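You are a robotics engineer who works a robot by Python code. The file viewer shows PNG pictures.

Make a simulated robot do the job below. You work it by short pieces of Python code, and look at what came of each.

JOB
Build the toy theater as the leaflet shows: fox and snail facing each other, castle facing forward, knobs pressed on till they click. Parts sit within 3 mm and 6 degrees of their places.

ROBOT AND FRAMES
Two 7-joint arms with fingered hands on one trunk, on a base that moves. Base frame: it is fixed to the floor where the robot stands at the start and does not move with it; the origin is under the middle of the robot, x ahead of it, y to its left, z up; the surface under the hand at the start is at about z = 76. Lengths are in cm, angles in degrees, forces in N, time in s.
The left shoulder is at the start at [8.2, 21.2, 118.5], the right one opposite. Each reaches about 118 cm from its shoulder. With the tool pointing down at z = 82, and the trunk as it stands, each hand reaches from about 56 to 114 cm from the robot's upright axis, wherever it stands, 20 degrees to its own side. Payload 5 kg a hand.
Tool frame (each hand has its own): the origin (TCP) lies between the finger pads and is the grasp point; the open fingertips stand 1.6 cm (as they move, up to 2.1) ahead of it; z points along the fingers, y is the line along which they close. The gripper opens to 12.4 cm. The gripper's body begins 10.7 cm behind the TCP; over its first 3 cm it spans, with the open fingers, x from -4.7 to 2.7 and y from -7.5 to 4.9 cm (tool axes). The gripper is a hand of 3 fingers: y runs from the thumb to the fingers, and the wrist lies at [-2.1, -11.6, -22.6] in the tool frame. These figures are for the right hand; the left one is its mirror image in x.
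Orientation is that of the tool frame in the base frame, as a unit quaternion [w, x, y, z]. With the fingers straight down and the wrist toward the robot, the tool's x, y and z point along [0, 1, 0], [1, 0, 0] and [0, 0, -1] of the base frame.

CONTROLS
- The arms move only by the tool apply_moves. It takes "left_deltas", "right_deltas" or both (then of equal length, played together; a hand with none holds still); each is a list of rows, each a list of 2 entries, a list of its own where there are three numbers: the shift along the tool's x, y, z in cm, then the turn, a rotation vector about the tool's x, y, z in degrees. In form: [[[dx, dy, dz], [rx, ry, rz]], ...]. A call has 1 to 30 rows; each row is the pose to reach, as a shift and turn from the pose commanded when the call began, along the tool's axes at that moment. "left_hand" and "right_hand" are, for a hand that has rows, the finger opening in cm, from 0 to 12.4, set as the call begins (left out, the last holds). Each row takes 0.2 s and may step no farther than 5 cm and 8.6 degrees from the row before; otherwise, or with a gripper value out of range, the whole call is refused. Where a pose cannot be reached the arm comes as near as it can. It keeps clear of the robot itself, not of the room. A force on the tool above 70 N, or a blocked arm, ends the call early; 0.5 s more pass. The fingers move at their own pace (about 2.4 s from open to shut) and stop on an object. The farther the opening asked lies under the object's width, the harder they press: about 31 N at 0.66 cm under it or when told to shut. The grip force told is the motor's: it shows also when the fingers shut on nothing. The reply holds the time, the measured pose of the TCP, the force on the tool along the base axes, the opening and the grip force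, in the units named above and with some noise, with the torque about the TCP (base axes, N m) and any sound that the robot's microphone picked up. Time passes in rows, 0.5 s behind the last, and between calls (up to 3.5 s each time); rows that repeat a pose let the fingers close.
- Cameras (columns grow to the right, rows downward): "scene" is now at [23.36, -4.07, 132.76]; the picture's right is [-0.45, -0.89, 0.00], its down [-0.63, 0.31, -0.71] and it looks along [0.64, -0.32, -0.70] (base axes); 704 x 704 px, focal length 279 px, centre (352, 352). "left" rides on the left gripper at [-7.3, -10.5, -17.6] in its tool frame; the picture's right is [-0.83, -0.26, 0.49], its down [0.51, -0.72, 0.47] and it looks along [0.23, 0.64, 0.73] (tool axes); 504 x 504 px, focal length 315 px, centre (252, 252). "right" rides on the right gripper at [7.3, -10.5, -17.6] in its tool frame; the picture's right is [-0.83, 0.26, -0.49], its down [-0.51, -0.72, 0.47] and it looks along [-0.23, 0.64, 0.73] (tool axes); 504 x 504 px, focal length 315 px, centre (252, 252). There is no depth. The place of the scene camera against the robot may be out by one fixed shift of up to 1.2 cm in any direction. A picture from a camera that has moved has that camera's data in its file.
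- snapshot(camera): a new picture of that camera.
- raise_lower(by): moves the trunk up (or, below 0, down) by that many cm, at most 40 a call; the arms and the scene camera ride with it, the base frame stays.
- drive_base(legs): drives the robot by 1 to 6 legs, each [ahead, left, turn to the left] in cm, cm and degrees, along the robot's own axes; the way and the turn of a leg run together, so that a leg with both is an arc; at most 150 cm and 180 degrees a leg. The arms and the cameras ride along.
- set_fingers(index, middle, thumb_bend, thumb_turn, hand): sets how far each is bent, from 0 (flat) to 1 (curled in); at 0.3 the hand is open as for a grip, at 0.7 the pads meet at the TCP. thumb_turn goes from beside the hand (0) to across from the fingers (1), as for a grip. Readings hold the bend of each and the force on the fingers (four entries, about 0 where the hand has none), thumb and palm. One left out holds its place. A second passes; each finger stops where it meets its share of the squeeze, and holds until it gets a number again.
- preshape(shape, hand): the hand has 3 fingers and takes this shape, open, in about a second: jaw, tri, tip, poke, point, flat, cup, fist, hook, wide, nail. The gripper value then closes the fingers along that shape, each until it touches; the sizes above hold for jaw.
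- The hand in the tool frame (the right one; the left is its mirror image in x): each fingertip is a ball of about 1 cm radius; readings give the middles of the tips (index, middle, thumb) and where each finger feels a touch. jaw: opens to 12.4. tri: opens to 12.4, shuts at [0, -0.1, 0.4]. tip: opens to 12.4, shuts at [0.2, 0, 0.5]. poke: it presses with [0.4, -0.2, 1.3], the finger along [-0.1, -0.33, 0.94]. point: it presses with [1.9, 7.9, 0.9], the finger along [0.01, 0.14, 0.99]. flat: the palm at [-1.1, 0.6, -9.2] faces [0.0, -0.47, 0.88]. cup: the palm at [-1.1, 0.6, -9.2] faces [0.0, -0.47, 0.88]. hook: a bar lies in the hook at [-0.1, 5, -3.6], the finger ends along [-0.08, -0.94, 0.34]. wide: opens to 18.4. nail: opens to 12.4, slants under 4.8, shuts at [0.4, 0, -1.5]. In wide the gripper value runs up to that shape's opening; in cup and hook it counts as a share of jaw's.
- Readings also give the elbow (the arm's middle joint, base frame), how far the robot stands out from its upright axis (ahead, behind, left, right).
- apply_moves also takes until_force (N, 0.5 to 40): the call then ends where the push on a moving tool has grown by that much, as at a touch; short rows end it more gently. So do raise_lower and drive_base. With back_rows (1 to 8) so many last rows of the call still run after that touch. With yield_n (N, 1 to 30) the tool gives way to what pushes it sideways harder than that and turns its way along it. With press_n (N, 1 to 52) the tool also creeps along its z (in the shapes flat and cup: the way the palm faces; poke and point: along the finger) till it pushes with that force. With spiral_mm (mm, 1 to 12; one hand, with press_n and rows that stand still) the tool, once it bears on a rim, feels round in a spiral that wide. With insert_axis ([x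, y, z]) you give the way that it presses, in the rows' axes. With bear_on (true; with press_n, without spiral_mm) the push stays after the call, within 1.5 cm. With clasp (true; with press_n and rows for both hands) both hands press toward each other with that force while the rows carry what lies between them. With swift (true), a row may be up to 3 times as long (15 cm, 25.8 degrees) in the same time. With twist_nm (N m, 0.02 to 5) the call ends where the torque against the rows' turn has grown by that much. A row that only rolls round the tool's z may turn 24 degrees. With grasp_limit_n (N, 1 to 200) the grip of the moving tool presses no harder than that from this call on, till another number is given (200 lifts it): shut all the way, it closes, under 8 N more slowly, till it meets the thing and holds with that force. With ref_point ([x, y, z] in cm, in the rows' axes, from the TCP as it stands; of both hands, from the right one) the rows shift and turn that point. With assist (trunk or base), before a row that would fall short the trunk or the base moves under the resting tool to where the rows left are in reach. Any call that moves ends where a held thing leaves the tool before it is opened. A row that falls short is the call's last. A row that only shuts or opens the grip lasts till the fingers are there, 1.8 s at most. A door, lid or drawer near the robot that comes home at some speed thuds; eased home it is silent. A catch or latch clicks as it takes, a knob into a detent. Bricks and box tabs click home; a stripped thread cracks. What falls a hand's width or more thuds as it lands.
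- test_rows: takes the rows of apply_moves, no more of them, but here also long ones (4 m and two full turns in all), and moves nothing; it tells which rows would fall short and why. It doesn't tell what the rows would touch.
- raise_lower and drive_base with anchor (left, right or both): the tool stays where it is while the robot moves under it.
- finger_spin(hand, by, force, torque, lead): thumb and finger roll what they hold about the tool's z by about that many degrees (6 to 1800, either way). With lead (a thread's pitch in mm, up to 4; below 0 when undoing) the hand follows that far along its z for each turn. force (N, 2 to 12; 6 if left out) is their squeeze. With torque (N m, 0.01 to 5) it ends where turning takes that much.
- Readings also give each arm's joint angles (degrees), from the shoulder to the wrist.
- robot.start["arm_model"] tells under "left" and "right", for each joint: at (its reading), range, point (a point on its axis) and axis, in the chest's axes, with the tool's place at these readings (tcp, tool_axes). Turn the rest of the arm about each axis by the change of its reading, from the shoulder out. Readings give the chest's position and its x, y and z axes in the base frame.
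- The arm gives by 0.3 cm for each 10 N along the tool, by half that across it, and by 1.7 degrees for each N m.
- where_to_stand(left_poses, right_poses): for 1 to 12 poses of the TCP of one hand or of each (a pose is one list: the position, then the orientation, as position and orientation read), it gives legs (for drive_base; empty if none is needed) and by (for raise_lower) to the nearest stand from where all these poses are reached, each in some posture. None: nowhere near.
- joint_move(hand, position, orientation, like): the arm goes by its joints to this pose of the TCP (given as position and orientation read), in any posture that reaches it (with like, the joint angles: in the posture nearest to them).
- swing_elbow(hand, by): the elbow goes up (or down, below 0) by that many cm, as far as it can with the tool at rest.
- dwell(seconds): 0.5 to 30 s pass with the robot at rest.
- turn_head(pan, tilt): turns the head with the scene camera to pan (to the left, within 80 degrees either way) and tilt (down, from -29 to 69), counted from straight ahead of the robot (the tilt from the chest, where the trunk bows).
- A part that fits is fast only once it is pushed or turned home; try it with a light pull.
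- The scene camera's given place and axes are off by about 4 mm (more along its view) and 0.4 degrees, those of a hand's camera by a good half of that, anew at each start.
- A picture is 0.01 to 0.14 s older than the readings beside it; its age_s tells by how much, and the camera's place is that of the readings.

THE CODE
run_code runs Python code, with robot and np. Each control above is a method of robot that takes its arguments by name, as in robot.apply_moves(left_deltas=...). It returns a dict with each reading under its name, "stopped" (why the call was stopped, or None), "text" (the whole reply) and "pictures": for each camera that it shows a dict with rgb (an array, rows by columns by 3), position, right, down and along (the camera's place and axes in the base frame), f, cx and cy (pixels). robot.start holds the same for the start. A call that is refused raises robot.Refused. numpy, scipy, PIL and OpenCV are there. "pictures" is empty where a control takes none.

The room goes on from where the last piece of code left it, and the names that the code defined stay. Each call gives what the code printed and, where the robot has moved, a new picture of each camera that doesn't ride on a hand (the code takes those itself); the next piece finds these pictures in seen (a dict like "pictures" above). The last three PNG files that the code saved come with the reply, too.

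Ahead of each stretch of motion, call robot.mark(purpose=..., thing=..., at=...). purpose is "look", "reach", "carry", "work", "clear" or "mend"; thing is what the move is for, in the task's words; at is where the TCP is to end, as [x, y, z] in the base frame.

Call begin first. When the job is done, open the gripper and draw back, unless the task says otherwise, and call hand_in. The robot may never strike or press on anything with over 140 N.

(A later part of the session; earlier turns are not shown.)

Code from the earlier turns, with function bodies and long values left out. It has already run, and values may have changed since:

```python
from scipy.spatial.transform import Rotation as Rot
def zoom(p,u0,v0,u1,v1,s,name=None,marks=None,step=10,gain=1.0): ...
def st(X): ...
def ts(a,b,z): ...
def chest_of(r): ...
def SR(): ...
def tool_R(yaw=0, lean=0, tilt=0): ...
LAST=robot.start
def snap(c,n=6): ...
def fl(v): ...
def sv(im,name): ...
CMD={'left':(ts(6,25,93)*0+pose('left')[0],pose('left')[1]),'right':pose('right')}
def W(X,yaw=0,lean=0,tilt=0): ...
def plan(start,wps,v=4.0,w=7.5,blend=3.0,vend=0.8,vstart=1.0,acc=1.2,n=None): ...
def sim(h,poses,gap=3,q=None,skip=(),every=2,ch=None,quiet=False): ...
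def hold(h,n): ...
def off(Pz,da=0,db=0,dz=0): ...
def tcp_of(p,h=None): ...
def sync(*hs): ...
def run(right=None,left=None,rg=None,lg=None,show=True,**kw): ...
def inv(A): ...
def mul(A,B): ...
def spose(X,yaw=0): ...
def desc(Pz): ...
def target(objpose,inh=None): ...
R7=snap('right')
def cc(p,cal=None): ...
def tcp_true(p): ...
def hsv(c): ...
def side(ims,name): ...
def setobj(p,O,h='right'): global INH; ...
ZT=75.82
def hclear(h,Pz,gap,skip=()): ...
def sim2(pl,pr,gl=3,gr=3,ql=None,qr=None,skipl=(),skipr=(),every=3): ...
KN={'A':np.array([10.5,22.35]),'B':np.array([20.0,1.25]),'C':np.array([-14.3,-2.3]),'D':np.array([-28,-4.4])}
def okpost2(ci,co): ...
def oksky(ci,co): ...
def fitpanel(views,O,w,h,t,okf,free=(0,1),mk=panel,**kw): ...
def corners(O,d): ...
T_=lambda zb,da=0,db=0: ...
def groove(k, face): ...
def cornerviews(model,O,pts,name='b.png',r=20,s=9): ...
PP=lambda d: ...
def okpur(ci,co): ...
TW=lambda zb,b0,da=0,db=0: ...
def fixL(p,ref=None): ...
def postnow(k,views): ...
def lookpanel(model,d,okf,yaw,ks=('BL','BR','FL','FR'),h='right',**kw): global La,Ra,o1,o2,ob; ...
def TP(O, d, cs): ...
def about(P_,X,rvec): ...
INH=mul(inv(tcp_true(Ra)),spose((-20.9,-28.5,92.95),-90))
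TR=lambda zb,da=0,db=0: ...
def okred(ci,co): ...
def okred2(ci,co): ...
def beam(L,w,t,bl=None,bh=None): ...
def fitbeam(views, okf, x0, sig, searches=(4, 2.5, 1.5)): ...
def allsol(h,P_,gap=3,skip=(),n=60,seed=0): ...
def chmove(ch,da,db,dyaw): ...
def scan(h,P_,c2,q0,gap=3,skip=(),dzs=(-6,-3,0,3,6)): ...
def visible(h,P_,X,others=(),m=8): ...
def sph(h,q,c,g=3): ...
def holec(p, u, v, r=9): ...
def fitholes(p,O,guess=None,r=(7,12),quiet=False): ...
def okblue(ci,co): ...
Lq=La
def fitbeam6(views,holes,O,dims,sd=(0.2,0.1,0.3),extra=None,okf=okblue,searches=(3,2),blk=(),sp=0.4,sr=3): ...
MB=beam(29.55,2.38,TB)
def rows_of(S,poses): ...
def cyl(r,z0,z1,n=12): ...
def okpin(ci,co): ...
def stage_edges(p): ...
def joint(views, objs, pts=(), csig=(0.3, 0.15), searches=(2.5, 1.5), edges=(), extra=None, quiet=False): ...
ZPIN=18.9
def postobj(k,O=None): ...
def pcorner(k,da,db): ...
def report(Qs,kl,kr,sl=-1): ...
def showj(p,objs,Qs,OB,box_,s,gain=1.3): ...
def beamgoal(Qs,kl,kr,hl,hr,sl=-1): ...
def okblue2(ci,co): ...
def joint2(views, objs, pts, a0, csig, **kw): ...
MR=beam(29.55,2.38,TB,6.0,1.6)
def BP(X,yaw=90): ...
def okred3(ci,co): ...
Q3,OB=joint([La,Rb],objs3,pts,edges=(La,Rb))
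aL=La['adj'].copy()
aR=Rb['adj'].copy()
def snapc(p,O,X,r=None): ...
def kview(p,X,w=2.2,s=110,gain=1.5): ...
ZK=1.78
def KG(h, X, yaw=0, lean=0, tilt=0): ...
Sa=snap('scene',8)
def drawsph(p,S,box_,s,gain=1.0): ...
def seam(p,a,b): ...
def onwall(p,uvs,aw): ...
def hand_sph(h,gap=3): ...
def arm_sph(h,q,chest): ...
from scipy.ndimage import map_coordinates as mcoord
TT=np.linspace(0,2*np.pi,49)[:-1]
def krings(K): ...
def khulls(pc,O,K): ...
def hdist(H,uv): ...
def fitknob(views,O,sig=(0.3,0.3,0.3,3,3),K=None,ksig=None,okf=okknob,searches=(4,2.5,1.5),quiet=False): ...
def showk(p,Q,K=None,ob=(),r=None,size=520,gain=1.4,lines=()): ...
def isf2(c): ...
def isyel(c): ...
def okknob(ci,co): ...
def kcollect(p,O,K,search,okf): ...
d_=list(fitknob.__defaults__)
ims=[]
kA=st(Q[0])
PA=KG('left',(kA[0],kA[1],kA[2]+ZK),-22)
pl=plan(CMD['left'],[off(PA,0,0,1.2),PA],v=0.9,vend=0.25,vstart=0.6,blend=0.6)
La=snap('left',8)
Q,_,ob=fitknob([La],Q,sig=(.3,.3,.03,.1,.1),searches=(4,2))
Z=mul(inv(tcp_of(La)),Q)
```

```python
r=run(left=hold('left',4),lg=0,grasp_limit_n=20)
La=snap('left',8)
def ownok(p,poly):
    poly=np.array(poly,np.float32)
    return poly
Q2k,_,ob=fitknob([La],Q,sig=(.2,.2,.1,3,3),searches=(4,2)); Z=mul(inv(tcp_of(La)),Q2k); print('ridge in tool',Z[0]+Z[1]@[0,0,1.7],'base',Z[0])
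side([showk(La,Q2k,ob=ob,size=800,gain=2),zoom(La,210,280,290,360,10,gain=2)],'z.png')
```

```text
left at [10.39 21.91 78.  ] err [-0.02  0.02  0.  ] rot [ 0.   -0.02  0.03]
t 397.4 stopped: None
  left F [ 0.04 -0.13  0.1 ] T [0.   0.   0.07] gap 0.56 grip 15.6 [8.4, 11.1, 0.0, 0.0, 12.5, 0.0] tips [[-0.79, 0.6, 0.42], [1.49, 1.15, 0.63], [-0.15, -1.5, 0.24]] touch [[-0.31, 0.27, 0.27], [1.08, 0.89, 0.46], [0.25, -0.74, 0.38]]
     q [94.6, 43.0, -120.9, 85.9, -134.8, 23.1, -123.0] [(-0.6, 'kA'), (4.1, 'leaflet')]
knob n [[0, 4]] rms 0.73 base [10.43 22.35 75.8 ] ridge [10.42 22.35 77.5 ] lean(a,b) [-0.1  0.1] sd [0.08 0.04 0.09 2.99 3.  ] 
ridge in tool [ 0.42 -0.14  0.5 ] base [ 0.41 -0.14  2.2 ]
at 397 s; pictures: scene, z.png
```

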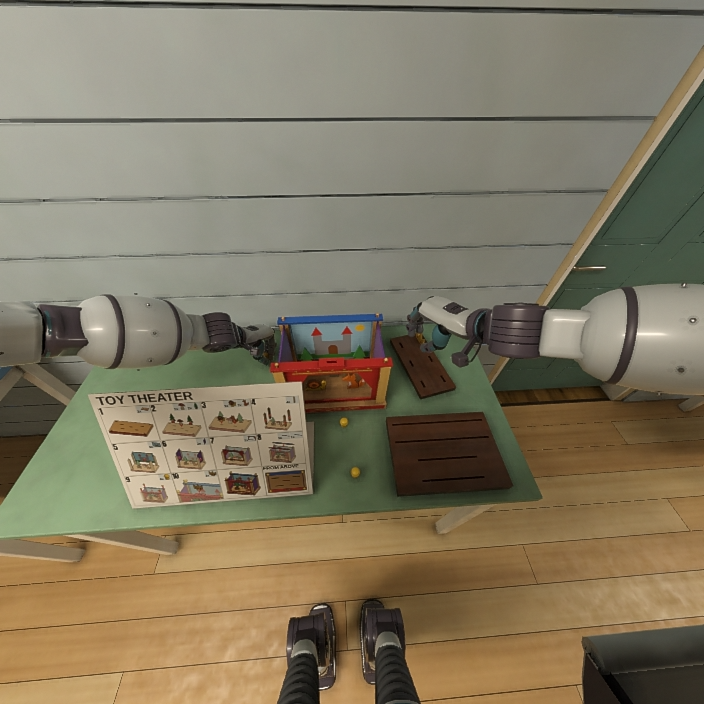

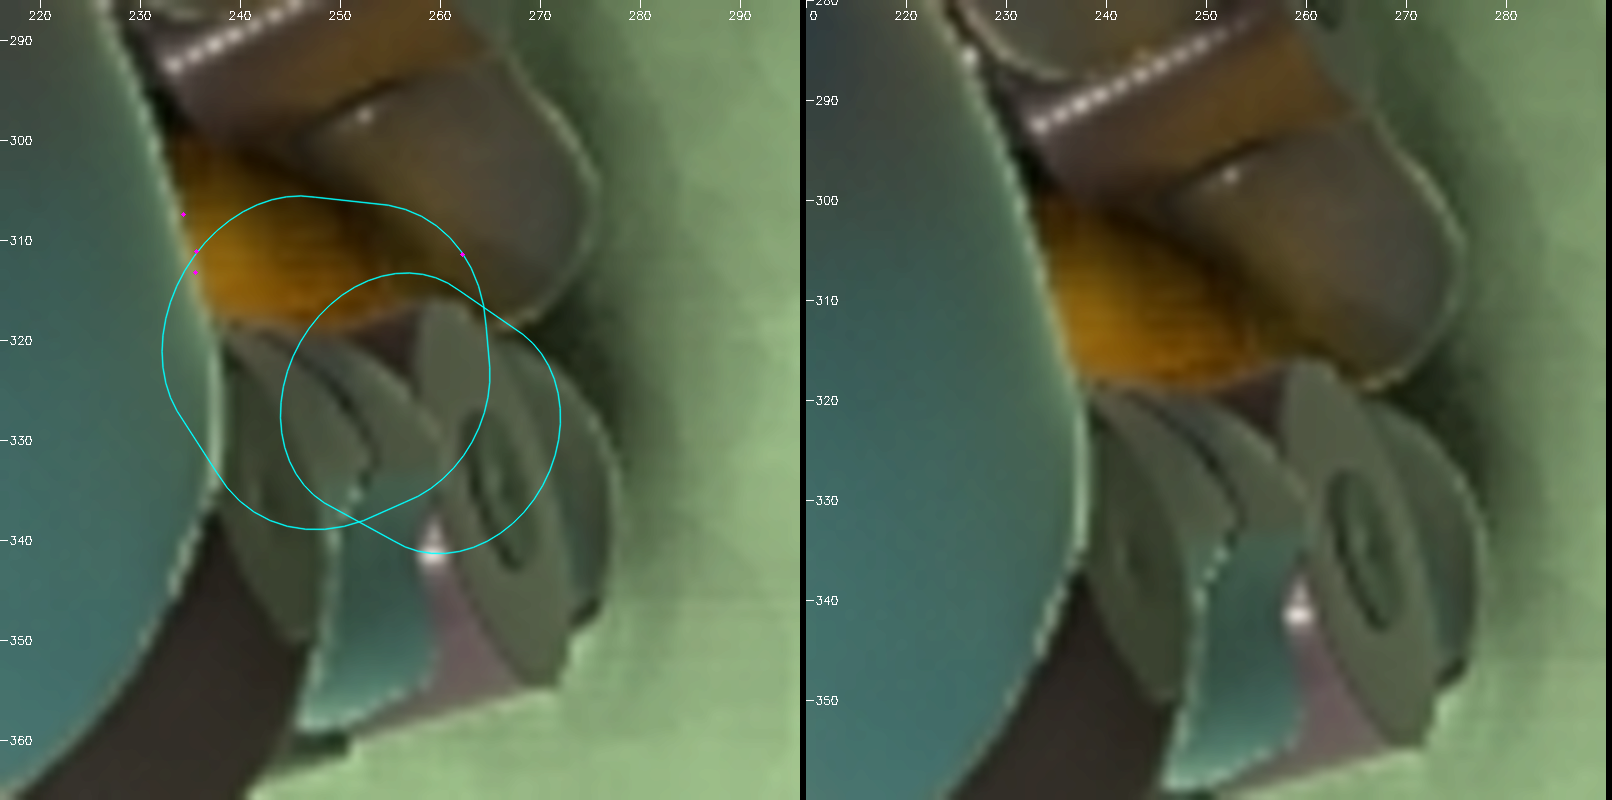

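```python
Sb=snap('scene',10); print(r['text'][:900])
side([zoom(Sa,245,335,290,375,14,step=10,gain=1.5),zoom(Sb,245,335,290,375,14,step=10,gain=1.8)],'z.png')
```

```text
t: 397.4
left_position: [102.36, -12.36, 77.71]
left_orientation: [0.0, 0.9, 0.435, 0.001]
left_contact_force: [-0.4, 0.8, -0.7]
left_mean force: [0.0, -0.14, 0.1]
left_ft_torque: [0.0, 0.0, 0.07]
left_finger_gap: 0.56
left_grasp_force: 15.6
left_shape: jaw
left_bend: [0.71, 0.68, 0.66, 1.0]
left_finger forces: [8.4, 11.1, 0.0, 0.0, 12.5, 0.0]
left_fingertips: [[-0.79, 0.6, 0.42], [1.49, 1.15, 0.63], [-0.15, -1.5, 0.24]]
left_touch: [[-0.31, 0.27, 0.27], [1.08, 0.89, 0.46], [0.25, -0.74, 0.38]]
left_joint angles: [94.6, 43.0, -120.9, 85.9, -134.8, 23.1, -123.0]
left_elbow: [75.32, 25.81, 127.48]
right_position: [76.06, -50.61, 100.13]
right_orientation: [0.102, 0.651, 0.744, 0.115]
right_contact_force: [-0.4, 0.2, 0.2]
right_mean force: [-0.03, -0.06, 0.1]
right_ft_torque: [-0.04, -0.02, -0.04]
right_finger_gap: 2.64
right_grasp_force: 0.0
right_shape: jaw
right_bend: [0.62, 0.62, 0.62,
at 397 s; pictures: z.png
```

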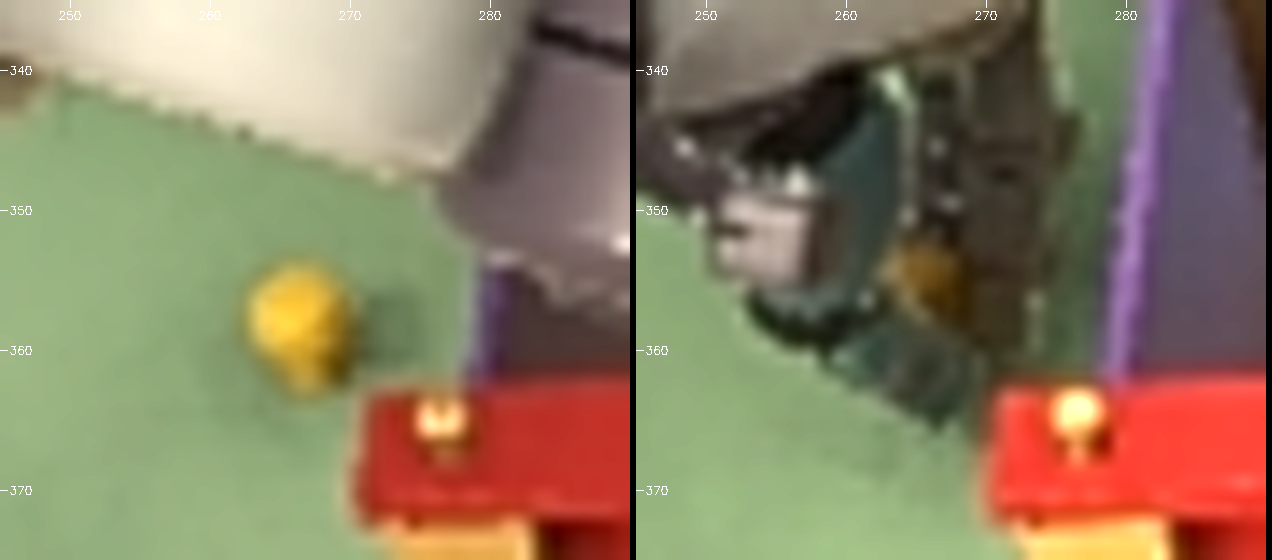

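```python
sync('left'); P0=CMD['left']; ch=chest_of(LAST)
Rm=tool_R(-22); PH=(ts(8.2,13.2,97.55+1.75+0.9)-Rm@np.array([0.55,0.1,0]),Rm); print(desc(PH))
pl=plan(P0,[off(P0,0,0.5,4),W((10,22,100.5),-22),off(PH,0,1,1.2),PH],v=4,blend=[2,4,1.5],vstart=0.6,vend=0.5); print(len(pl))
sim('left',pl,gap=1,skip=('kA','table'),every=3)
robot.mark(purpose='carry',thing='knob',at=fl(off(PH,0,0,-1.8)[0]))
r=run(left=pl)
La=snap('left',8);Rb=snap('right',8); side([La['rgb'],Rb['rgb']],'z.png'); side([zoom(La,210,270,330,390,7,gain=1.6),zoom(Rb,45,20,120,100,11,gain=1.4)],'z2.png')
```

```text
(array([  7.9 ,  12.73, 100.2 ]), array([149.23, 100.65,   0.  ]))
12
    0 [10.39 22.04 79.07] [  96.   43. -122.   87. -133.   23. -124.] 0.0 [(4.4, 'redb'), (4.9, 'leaflet')]
    3 [10.27 22.28 88.01] [ 106.   47. -124.   94. -125.   27. -129.] 0.0 [(5.0, 'blue'), (11.3, 'leaflet')]
    6 [ 9.89 21.48 99.01] [ 117.   49. -125.  100. -114.   33. -134.] 0.0 [(4.9, 'blue'), (19.7, 'leaflet')]
    9 [  8.1   14.47 101.27] [ 118.   45. -123.  105. -119.   38. -125.] 0.0 [(2.2, 'pBL'), (20.7, 'leaflet')]
    11 [  7.9   12.73 100.2 ] [ 116.   43. -122.  105. -121.   39. -122.] 0.01 [(1.1, 'pBL'), (19.6, 'leaflet')]
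sim left 12 rows hand (1.1, 'pBL', 11) arm (4.9, 'leaflet', 0) err 0.01 margin 21 q [ 116.   43. -122.  105. -121.   39. -122.]
left at [  7.74  12.45 100.04] err [-0.16 -0.28 -0.16] rot [0.09 0.02 0.28]
t 400.3 stopped: None
  left F [-0.07 -0.12  0.5 ] T [ 0.01 -0.01 -0.02] gap 0.37 grip 19.9 [12.0, 22.1, 0.0, 0.0, 16.5, 0.0] tips [[-0.82, 0.13, 0.18], [1.76, 1.3, 0.54], [-0.2, -1.08, 0.18]] touch [[-0.32, 0.31, 0.49], [1.3, 0.93, 0.45], [0.21, -0.52, 0.29]]
     q [115.2, 43.3, -121.2, 105.1, -122.1, 40.0, -121.0] [(0.9, 'pBL'), (19.3, 'leaflet')]
at 400 s; pictures: scene, z.png, z2.png
```

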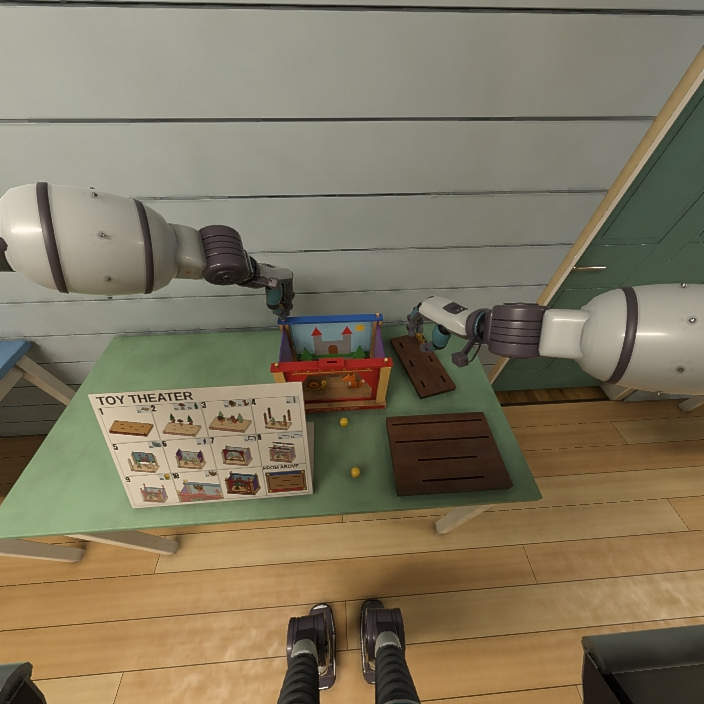

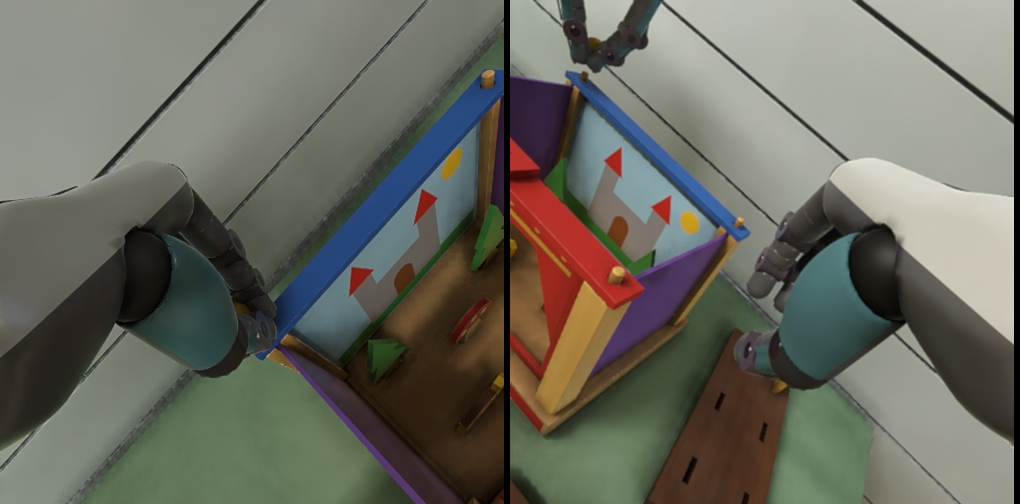

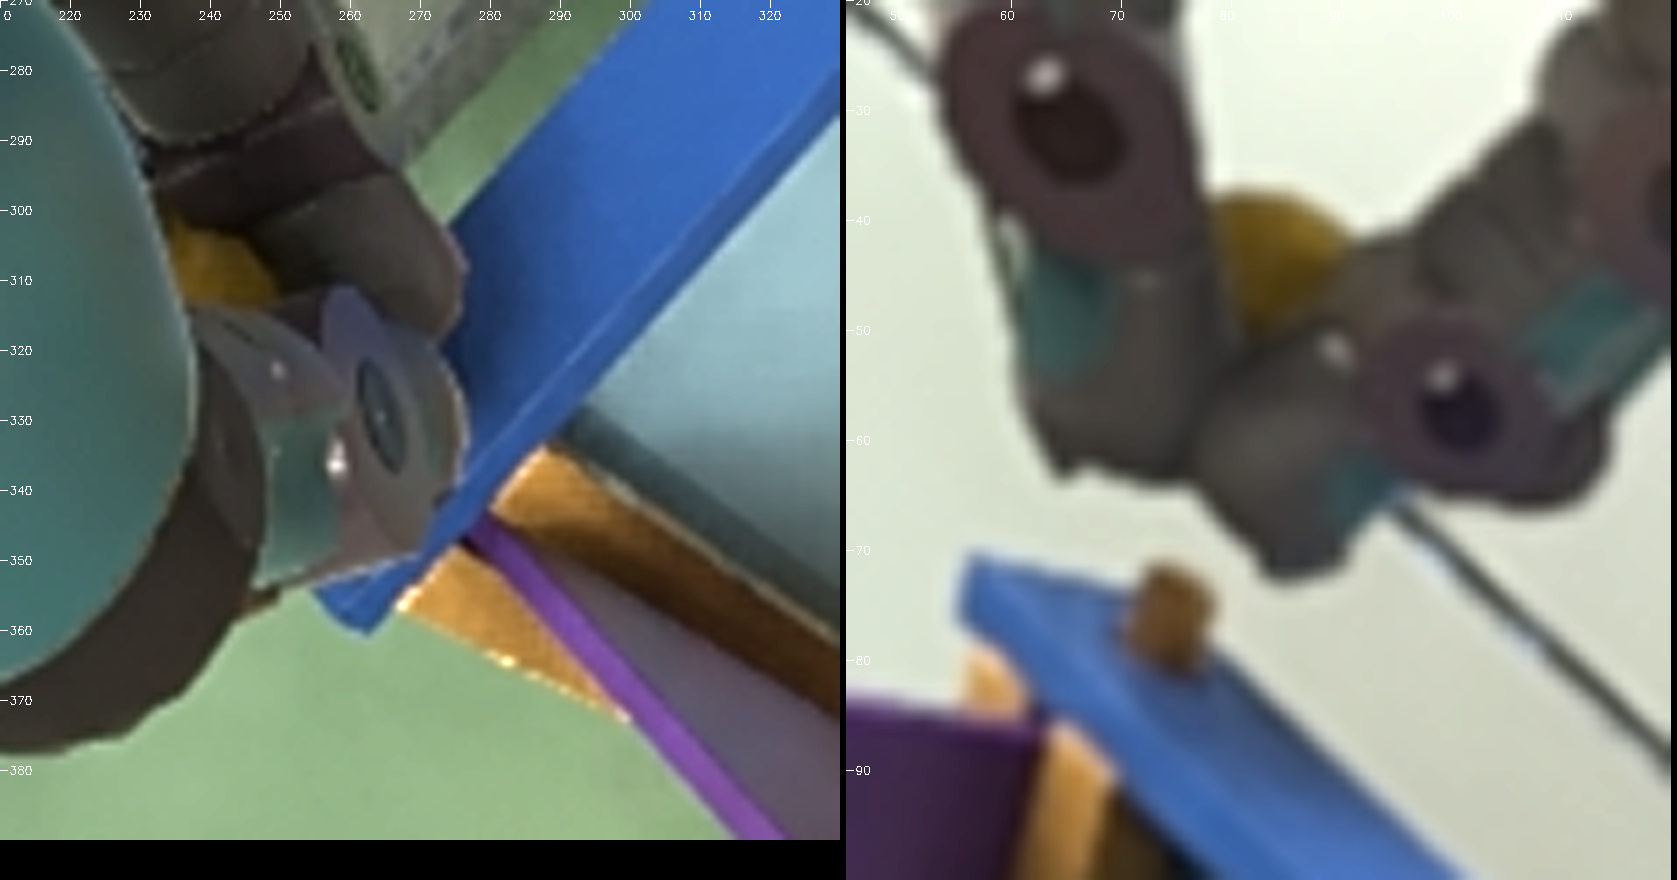

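```python
Rb['adj']=aR.copy(); La['adj']=aL.copy()
BLUE=spose((8.2,0,95.68),90)
objs5={'BL':postobj('BL'),'BR':postobj('BR'),'FR':postobj('FR'),'beam':dict(m=MB,O=BLUE,ok=okblue2,sig=np.array([.1,.1,.02,.3,.1,.3]))}
for k in ('BL','BR','FR'): objs5[k]['sig']=np.array([0.02,0.02,0.02,0.3,0.3,1.5])
Q5,OB=joint2([La,Rb],objs5,[(Rb,'BL',(0,0,ZPIN),(75.0,73.0),.5),(Rb,'BR',(0,0,ZPIN),(231.0,219.6),.5)],[aL,aR],(0.15,0.12)); report(Q5,'BL','BR',1)
Tt=tcp_true(La); print('tcp',st(Tt[0]))
def circ(T):
    A,B,C=[np.array(t[:2]) for t in T]; M=2*np.array([B-A,C-A]); c=np.linalg.solve(M,[B@B-A@A,C@C-A@A]); return c,np.linalg.norm(A-c)
print(circ(LAST['left_touch']))
Kg=(Tt[0]+Tt[1]@[0.6,0.33,1.5],SR())
side([showk(Rb,Kg,r=32,size=700),showk(La,Kg,size=700,gain=2)],'z.png')
```

```text
edges [('l', 'BL', 7), ('l', 'BR', 3), ('l', 'beam', 114), ('r', 'BL', 3), ('r', 'BR', 17), ('r', 'FR', 54), ('r', 'beam', 57)]
pts [[0.7, -0.6], [0.6, -0.7]]
left adj [-0.08  0.02  0.11] [-0.04  0.01  0.05]
right adj [ 0.01 -0.01 -0.06] [ 0.05 -0.03 -0.02]
BL pin [ 8.13 13.13 97.57] hole [ 8.36 13.29 95.7 ] hole-pin [ 0.24  0.16 -1.87]
BR pin [  8.16 -13.13  97.57] hole [  8.29 -13.11  95.7 ] hole-pin [ 0.13  0.02 -1.87]
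roll 0.18 pin dist 26.26
tcp [  7.71  12.57 100.17]
(array([0.61, 0.32]), np.float64(0.9259711274060883))
at 400 s; pictures: z.png
```

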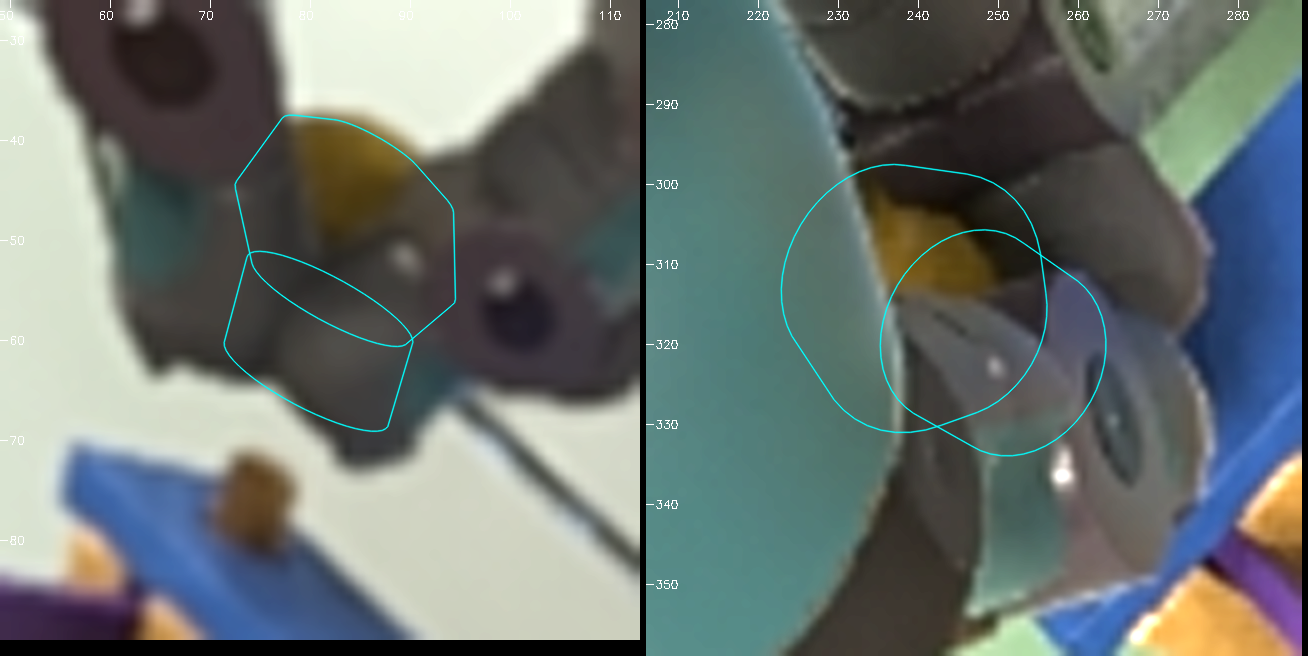

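```python
La['adj']=np.r_[SR()@[0.0,0.08,0.03],SR()@[0.03,-0.05,-0.07]]; a0=La['adj'].copy(); Rb['adj']=aR.copy()
def ex(Q): return np.concatenate([((Q[k][0]+Q[k][1]@[0,0,17.4])-(Q['beam'][0]+Q['beam'][1]@[s*13.2,0,0.4]))/[0.05,0.05,0.02] for k,s in (('BL',1),('BR',-1))])
pts=[(Rb,'BL',(0,0,18.85),(75.0,73.0),.4),(Rb,'BR',(0,0,18.85),(231.0,219.6),.4),(La,'BL',pcorner('BL',-1,1),(266.3,356.6),.5),(La,'BL',pcorner('BL',-1,-1),(287.6,333.0),.6)]
Q5,OB=joint2([La,Rb],objs5,pts,[a0,aR],(0.12,0.12),extra=ex); report(Q5,'BL','BR',1)
Tt=tcp_true(La); print('tcp',st(Tt[0]),st(tcp_of(La)[0])); pin=Q5['BL'][0]+Q5['BL'][1]@[0,0,18.85]; print('pin in tool',Tt[1].T@(pin-Tt[0]))
tips=np.array(LAST['left_fingertips'])@Tt[1].T+Tt[0]
side([showj(La,objs5,Q5,OB,(230,300,320,390),8,1.6),showj(La,objs5,Q5,OB,(450,55,504,125),9,1.6)],'z.png')
sv(drawsph(Rb,np.c_[tips,[0.8]*3],(45,20,120,100),10,1.4),'z2.png')
```

```text
edges [('l', 'BL', 8), ('l', 'BR', 3), ('l', 'beam', 103), ('r', 'BL', 3), ('r', 'BR', 20), ('r', 'FR', 50), ('r', 'beam', 54)]
pts [[1.1, -1.0], [0.7, -0.6], [0.7, 0.0], [0.2, 0.5]]
left adj [-0.1   0.04  0.04] [-0.04  0.04  0.12]
right adj [-0.01 -0.03 -0.08] [ 0.05 -0.   -0.03]
BL pin [ 8.26 13.25 97.58] hole [ 8.27 13.24 95.69] hole-pin [ 0.01 -0.01 -1.89]
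BR pin [  8.16 -13.17  97.57] hole [  8.22 -13.16  95.69] hole-pin [ 0.06  0.01 -1.89]
roll 0.26 pin dist 26.41
tcp [  7.64  12.58 100.11] [  7.74  12.45 100.04]
pin in tool [0.85 0.33 2.58]
at 400 s; pictures: z.png, z2.png
```

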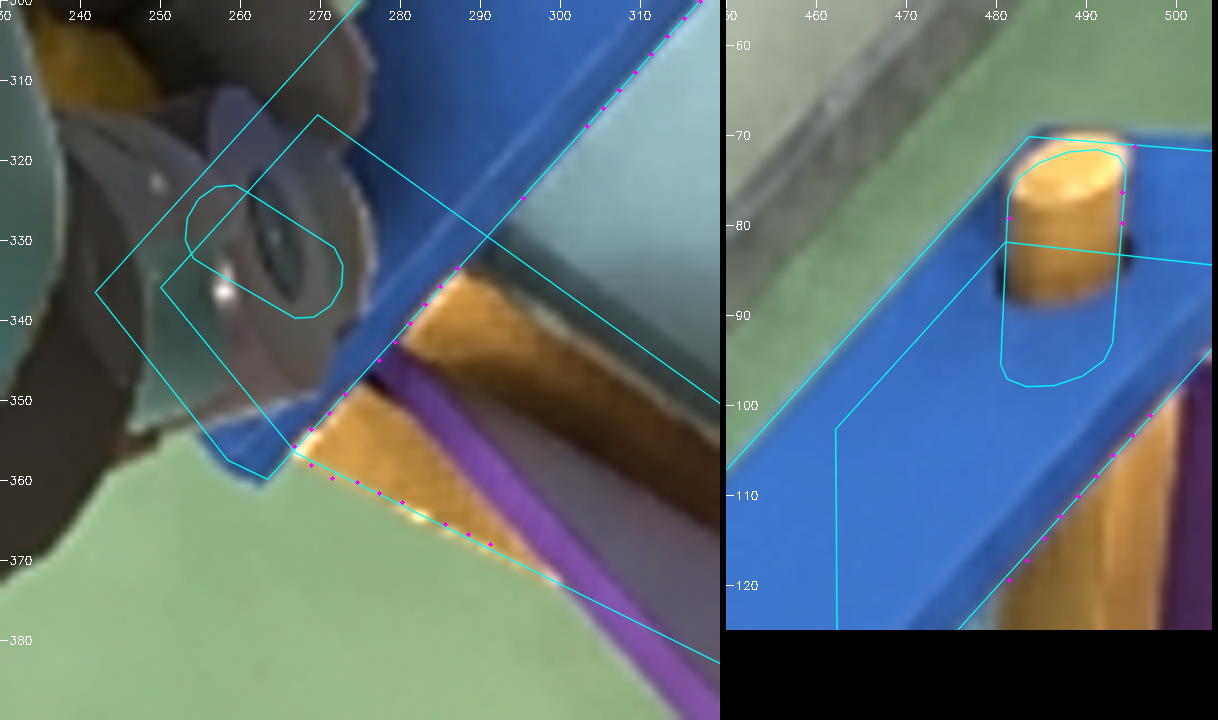

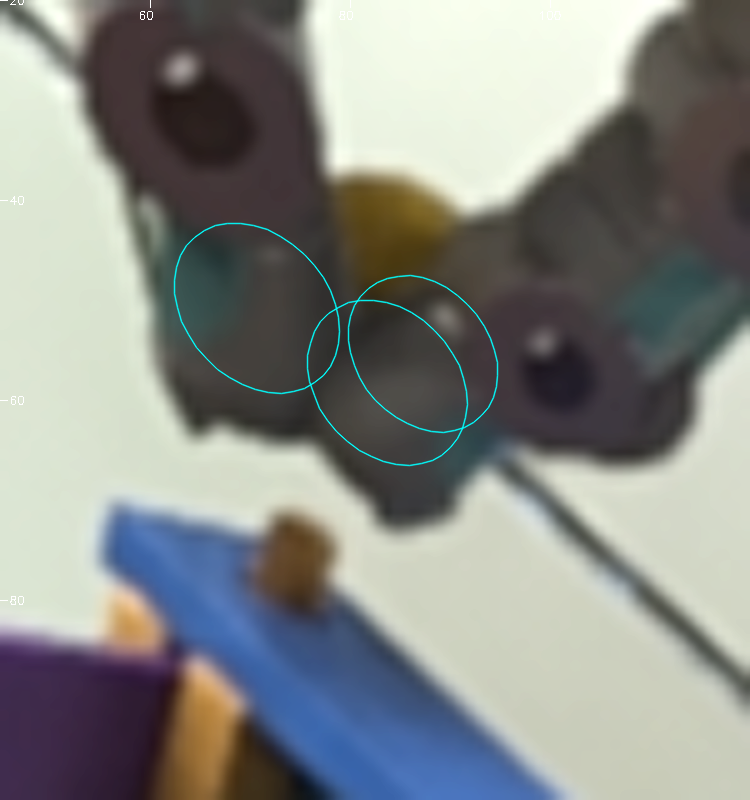

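```python
KB=np.array([0.6,0.24,1.35]); pin=Tt[0]+Tt[1]@[0.88,0.32,2.55]
Rg=tool_R(-22,0,-4); CMD['left']=Tt
def KP(h): return (pin+[0,0,h]-Rg@KB,Rg)
robot.mark(purpose='work',thing='knob',at=fl(KP(-0.6)[0]))
r=run(left=plan(Tt,[KP(0.35)],v=0.4,w=1.5,vstart=0.3,vend=0.2))
Lb=snap('left',8); Lb['adj']=La['adj'].copy(); T1=tcp_true(Lb); print('base-pin',SR().T@(T1[0]+T1[1]@KB-pin),circ(LAST['left_touch']))
Rc=snap('right',8); Rc['adj']=Rb['adj'].copy(); sv(showk(Rc,(T1[0]+T1[1]@KB,SR()),r=32,size=700),'z.png')
```

```text
left at [ 7.94 12.94 99.08] err [ 0.21  0.09 -0.16] rot [-0.02 -0.06  0.02]
t 401.5 stopped: None
  left F [-0.24  0.45  0.  ] T [-0.01 -0.    0.05] gap 0.55 grip 20.5 [9.5, 21.0, 0.1, 0.1, 15.7, 0.0] tips [[-0.82, 0.13, 0.18], [1.6, 1.43, 0.57], [-0.07, -1.14, 0.18]] touch [[-0.28, 0.24, 0.46], [1.14, 1.05, 0.52], [0.18, -0.38, 0.26]]
     q [112.5, 45.5, -119.8, 106.5, -130.8, 38.3, -116.5] [(-0.1, 'pBL'), (17.0, 'leaflet')]
base-pin [0.11 0.22 0.26] (array([0.57, 0.39]), np.float64(0.8674073473128168))
at 401 s; pictures: scene, z.png
```

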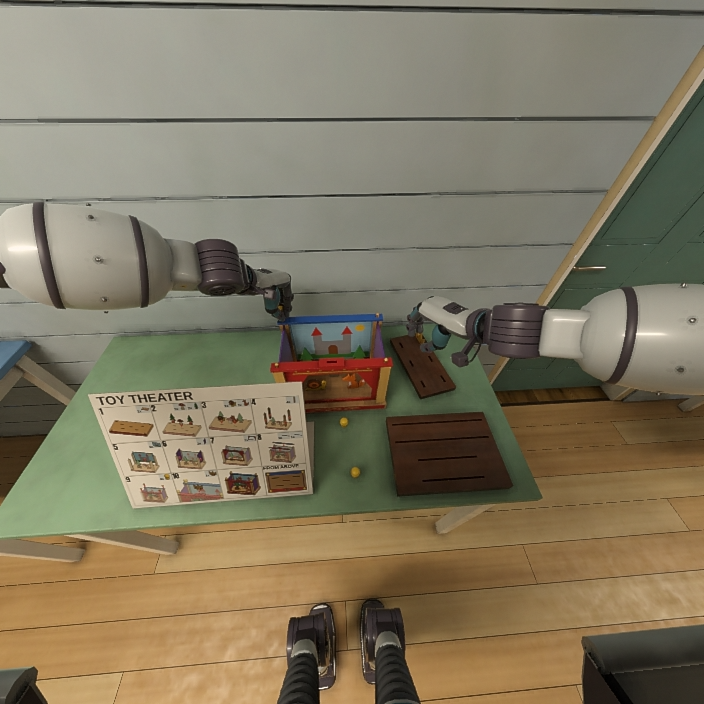

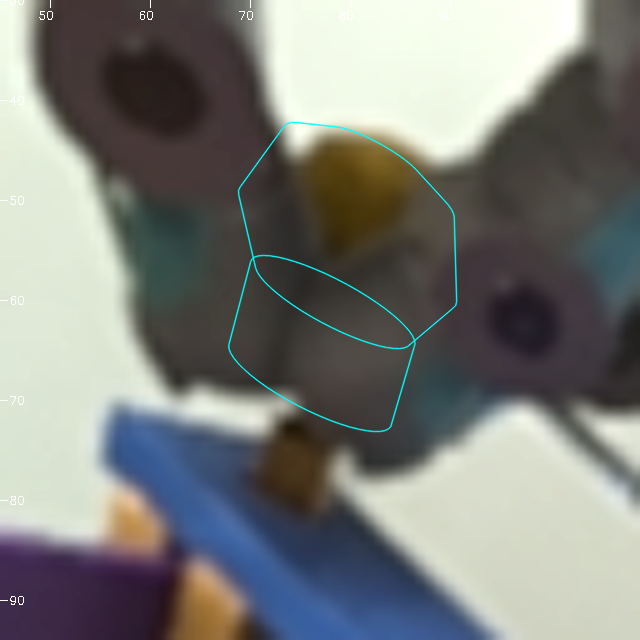

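```python
CMD['left']=T1; Rn=tool_R(92,0,-8); PN=(pin+[0,0,1.3]-Rn@KB,Rn)
pl=plan(T1,[about(off(T1,0,0,1.0),st(pin),[0,0,8]),PN],v=4,w=8.2,blend=1,vstart=0.8,vend=1.5); print(len(pl))
ql,qr=sim2(pl,[CMD['right']],gl=1,gr=2.6,skipl=('pBL','blue'),every=4); print([hclear('left',p,1) for p in pl[::3]])
robot.mark(purpose='mend',thing='knob',at=fl(PN[0]))
r=run(left=pl)
La=snap('left',8);Rb=snap('right',10); Rb['adj']=Rc['adj'].copy(); side([La['rgb'],Rb['rgb']],'z.png'); side([zoom(La,210,270,330,390,7,gain=1.6),zoom(Rb,45,15,120,95,11,gain=1.4)],'z2.png')
```

```text
17
0 L [ 8. 13. 99.] [ 112.   46. -119.  107. -132.   41. -114.] (2.3, 'wL') R [ -4. -22. 100.] [ 103.   70. -114.  127.   19.  -36.   73.] (7.0, 'pFR') hh 28.8
4 L [  8.  13. 100.] [ 110.   41. -115.  109. -138.   66.  -86.] (3.0, 'wL') R [ -4. -22. 100.] [ 103.   70. -114.  127.   19.  -36.   73.] (7.0, 'pFR') hh 22.6
8 L [  8.  13. 100.] [ 107.   33. -111.  104. -131.   89.  -63.] (2.9, 'sky') R [ -4. -22. 100.] [ 103.   70. -114.  127.   19.  -36.   73.] (7.0, 'pFR') hh 18.9
12 L [  9.  13. 100.] [ 103.   25. -107.   92. -120.  107.  -43.] (2.8, 'sky') R [ -4. -22. 100.] [ 103.   70. -114.  127.   19.  -36.   73.] (7.0, 'pFR') hh 18.3
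16 L [  9.  13. 100.] [ 102.   20. -106.   81. -109.  114.  -29.] (2.9, 'sky') R [ -4. -22. 100.] [ 103.   70. -114.  127.   19.  -36.   73.] (7.0, 'pFR') hh 17.9
rows 17 min hh 17.7 L (2.3, 'wL') R (7.0, 'pFR') err 0.0
[(0.3, 'pBL'), (1.0, 'pBL'), (0.9, 'pBL'), (0.9, 'pBL'), (0.9, 'pBL'), (0.9, 'pBL')]
left at [  8.94  12.68 100.2 ] err [ 0.06 -0.19  0.04] rot [-0.04 -0.09 -0.18]
t 405.4 stopped: None
  left F [-0.16 -0.88 -0.9 ] T [-0.01  0.02 -0.05] gap 0.49 grip 20.0 [10.5, 22.1, 0.1, 0.1, 16.0, 0.0] tips [[-0.91, -0.01, 0.2], [1.58, 1.5, 0.65], [0.07, -1.23, 0.22]] touch [[-0.3, 0.13, 0.36], [1.04, 1.0, 0.52], [0.17, -0.41, 0.34]]
     q [110.4, 16.6, -117.9, 80.8, -99.1, 106.0, -26.4] [(0.9, 'pBL'), (13.9, 'wall')]
at 405 s; pictures: scene, z.png, z2.png
```

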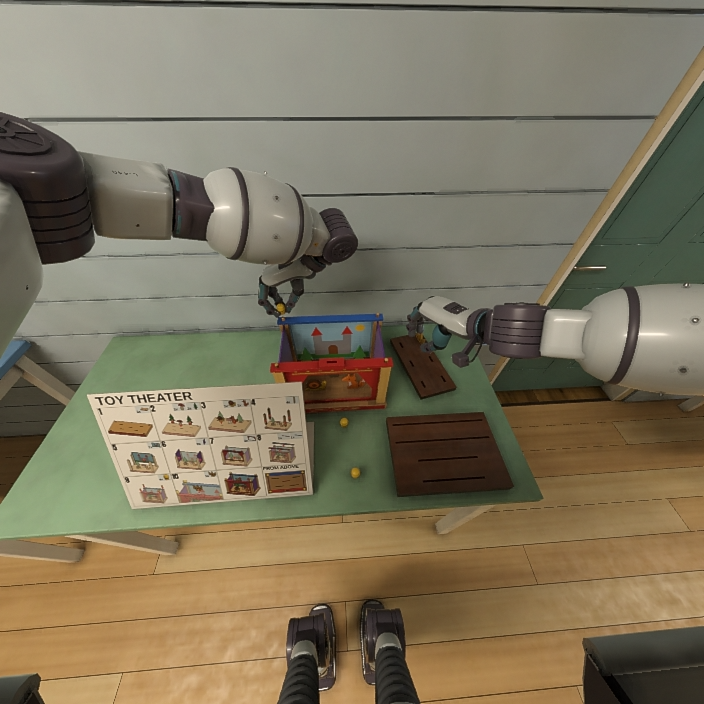

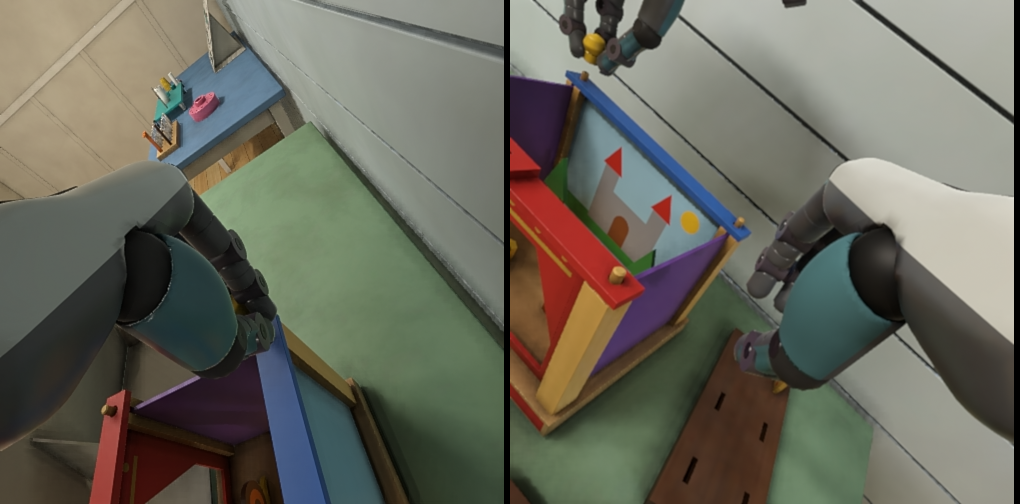

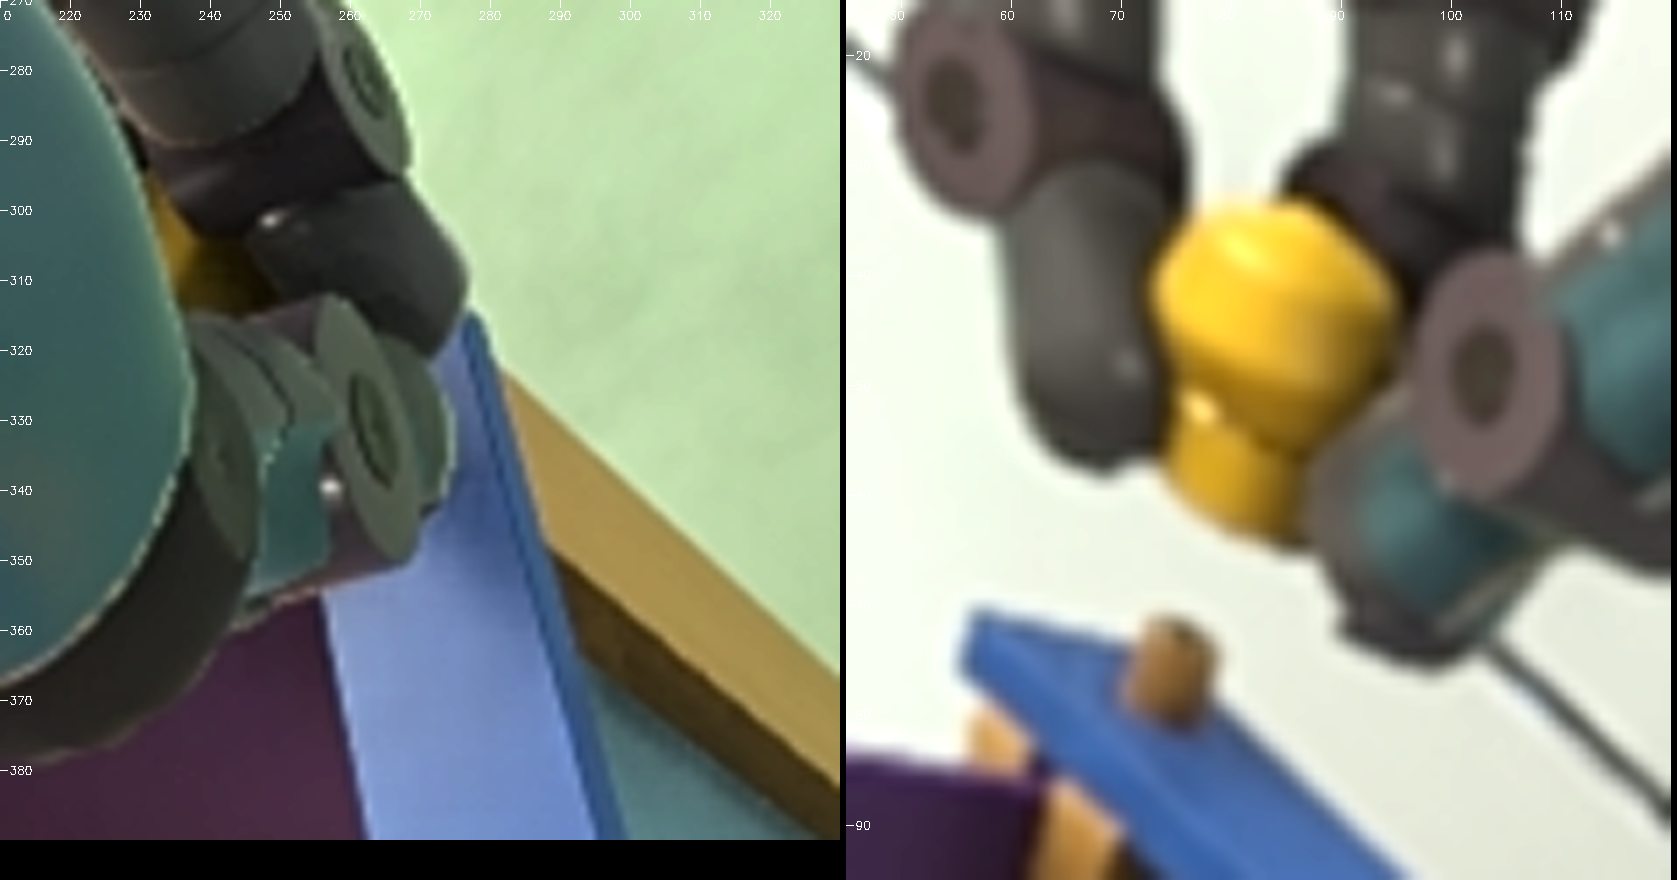

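```python
Sb=snap('scene',12)
La['adj']=np.r_[SR()@[-0.05,0.08,0.05],SR()@[0.0,0.0,0.0]]; a0=La['adj'].copy()
objs6={k:dict(postobj(k,Q5[k]),sig=np.array([.01,.01,.01,.05,.05,.3])) for k in ('BL','BR','FR')}; objs6['beam']=dict(objs5['beam'],O=Q5['beam'],sig=np.array([.01,.01,.01,.05,.02,.03])); objs6['FL']=dict(postobj('FL',Q3['FL']),sig=np.array([.01,.01,.01,.1,.1,.3]))
objs6['red']=dict(m=MR,O=spose((-8.2,0,95.68),90),ok=okred3,sig=np.array([.05,.05,.02,.2,.05,.1]))
Q6,OB=joint2([La,Rb],objs6,[],[a0,Rc['adj'].copy()],(0.15,0.15))
Tt=tcp_true(La); print('tcp',st(Tt[0]),'pin in tool',Tt[1].T@(pin-Tt[0]),'touch circle',circ(LAST['left_touch']))
Kg=(Tt[0]+Tt[1]@[0.58,0.3,1.35],SR()); print(st(Kg[0]))
Qk,_,ob=fitknob([Rb],Kg,sig=(.12,.12,.3,10,10),searches=(3,2,1.5)); Z=mul(inv(Tt),Qk); print('in tool base',Z[0],'axis',Z[1][:,2])
def ringl(Q,r,z): return list(np.c_[r*np.cos(np.r_[TT,0]),r*np.sin(np.r_[TT,0]),np.full(49,z)]@Q[1].T+Q[0])
side([showk(Rb,Qk,ob=ob,r=26,size=700,lines=[ringl(Qk,1.16,1.68),[pin-[0,0,1],pin+[0,0,4.5]]]),showk(Rc,mul(T1,Z),r=26,size=700),zoom(Sb,268,298,294,324,22,step=5)],'z.png')
```

```text
edges [('l', 'BL', 27), ('l', 'beam', 8), ('l', 'FL', 2), ('l', 'red', 29), ('r', 'BL', 3), ('r', 'BR', 19), ('r', 'FR', 51), ('r', 'beam', 75), ('r', 'red', 90)]
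pts 
left adj [ 0.22 -0.01 -0.02] [-0.08  0.09 -0.06]
right adj [-0.08 -0.03 -0.1 ] [ 0.08 -0.17  0.01]
tcp [  9.09  12.74 100.23] pin in tool [0.81 0.19 2.72] touch circle (array([0.51, 0.36]), np.float64(0.8366287377565622))
[ 8.5  13.21 98.93]
knob n [[8, 6]] rms 0.3 base [ 8.58 13.28 98.99] ridge [  8.39  13.26 100.68] lean(a,b) [-6.1 -0.5] sd [0.08 0.1  0.04 5.13 3.92] 
in tool base [0.5  0.37 1.3 ] axis [ 0.11  0.13 -0.99]
at 405 s; pictures: z.png
```

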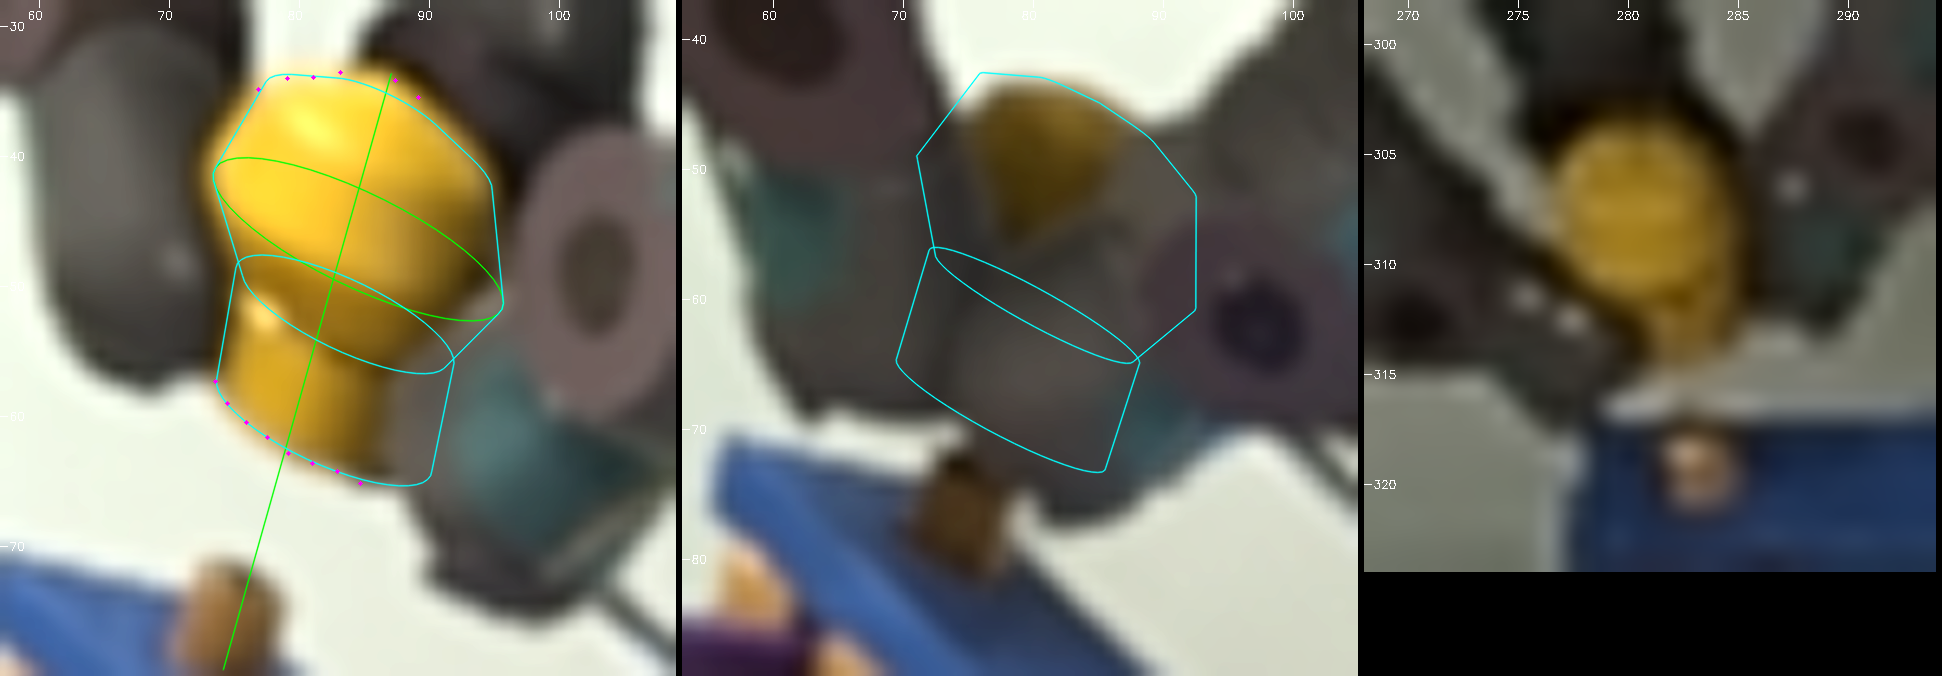

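```python
KD=np.array([0.88,1.0,1.16,1.7,0.84,2.5,2.85])
def knobgoal(Qk,X):
    # the same knob, stood upright by the shortest turn, base at X
    z=Qk[1][:,2]; ax=np.cross(z,[0,0,1]); return (np.array(X,float),Rot.from_rotvec(ax/np.linalg.norm(ax)*np.arcsin(np.linalg.norm(ax))).as_matrix()@Qk[1])
Qk=(Qk[0]+SR()@[-0.03,-0.05,0],Qk[1])
setobj(La,Qk,'left'); pin=Q6['BL'][0]+Q6['BL'][1]@[0,0,18.9]
G=target(knobgoal(Qk,pin+[0,0,0.35])); robot.mark(purpose='work',thing='knob',at=fl(off(G,0,0,-1)[0]))
r=run(left=plan(CMD['left'],[G],v=0.45,w=2.0,vstart=0.3,vend=0.2))
aL6=La['adj'].copy(); aR=Rb['adj'].copy()
La=snap('left',8); La['adj']=aL6.copy(); Rb=snap('right',10); Rb['adj']=aR.copy(); Sb=snap('scene',12)
Kp=mul(tcp_true(La),INH); print('predicted base-pin',SR().T@(Kp[0]-pin))
Qk,_,ob=fitknob([Rb],Kp,sig=(.08,.08,.1,3,3),searches=(2,1.5)); print('base-pin',SR().T@(Qk[0]-pin))
side([showk(Rb,Qk,ob=ob,r=26,size=780,lines=[[pin-[0,0,1],pin+[0,0,4.5]]]),zoom(Sb,268,300,294,326,26,step=5)],'z.png')
```

```text
left at [ 8.7  12.92 99.14] err [-0.23  0.15  0.04] rot [ 0.12 -0.13 -0.08]
t 406.7 stopped: None
  left F [-0.56  0.15 -1.2 ] T [ 0.02 -0.05  0.02] gap 0.49 grip 20.1 [10.4, 22.0, 0.1, 0.0, 16.1, 0.0] tips [[-0.91, -0.01, 0.2], [1.58, 1.5, 0.65], [0.07, -1.23, 0.22]] touch [[-0.31, 0.03, 0.44], [1.17, 1.09, 0.56], [0.18, -0.4, 0.35]]
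     q [109.0, 15.5, -117.7, 76.4, -96.5, 107.3, -32.4] [(-0.2, 'pBL'), (11.8, 'wall')]
predicted base-pin [-0.07  0.21  0.42]
knob n [[7, 4]] rms 0.2 base [ 8.29 13.39 97.95] ridge [ 8.22 13.42 99.65] lean(a,b) [-2.1  1.2] sd [0.06 0.06 0.03 2.49 2.25] 
base-pin [0.03 0.14 0.38]
at 407 s; pictures: scene, z.png
```

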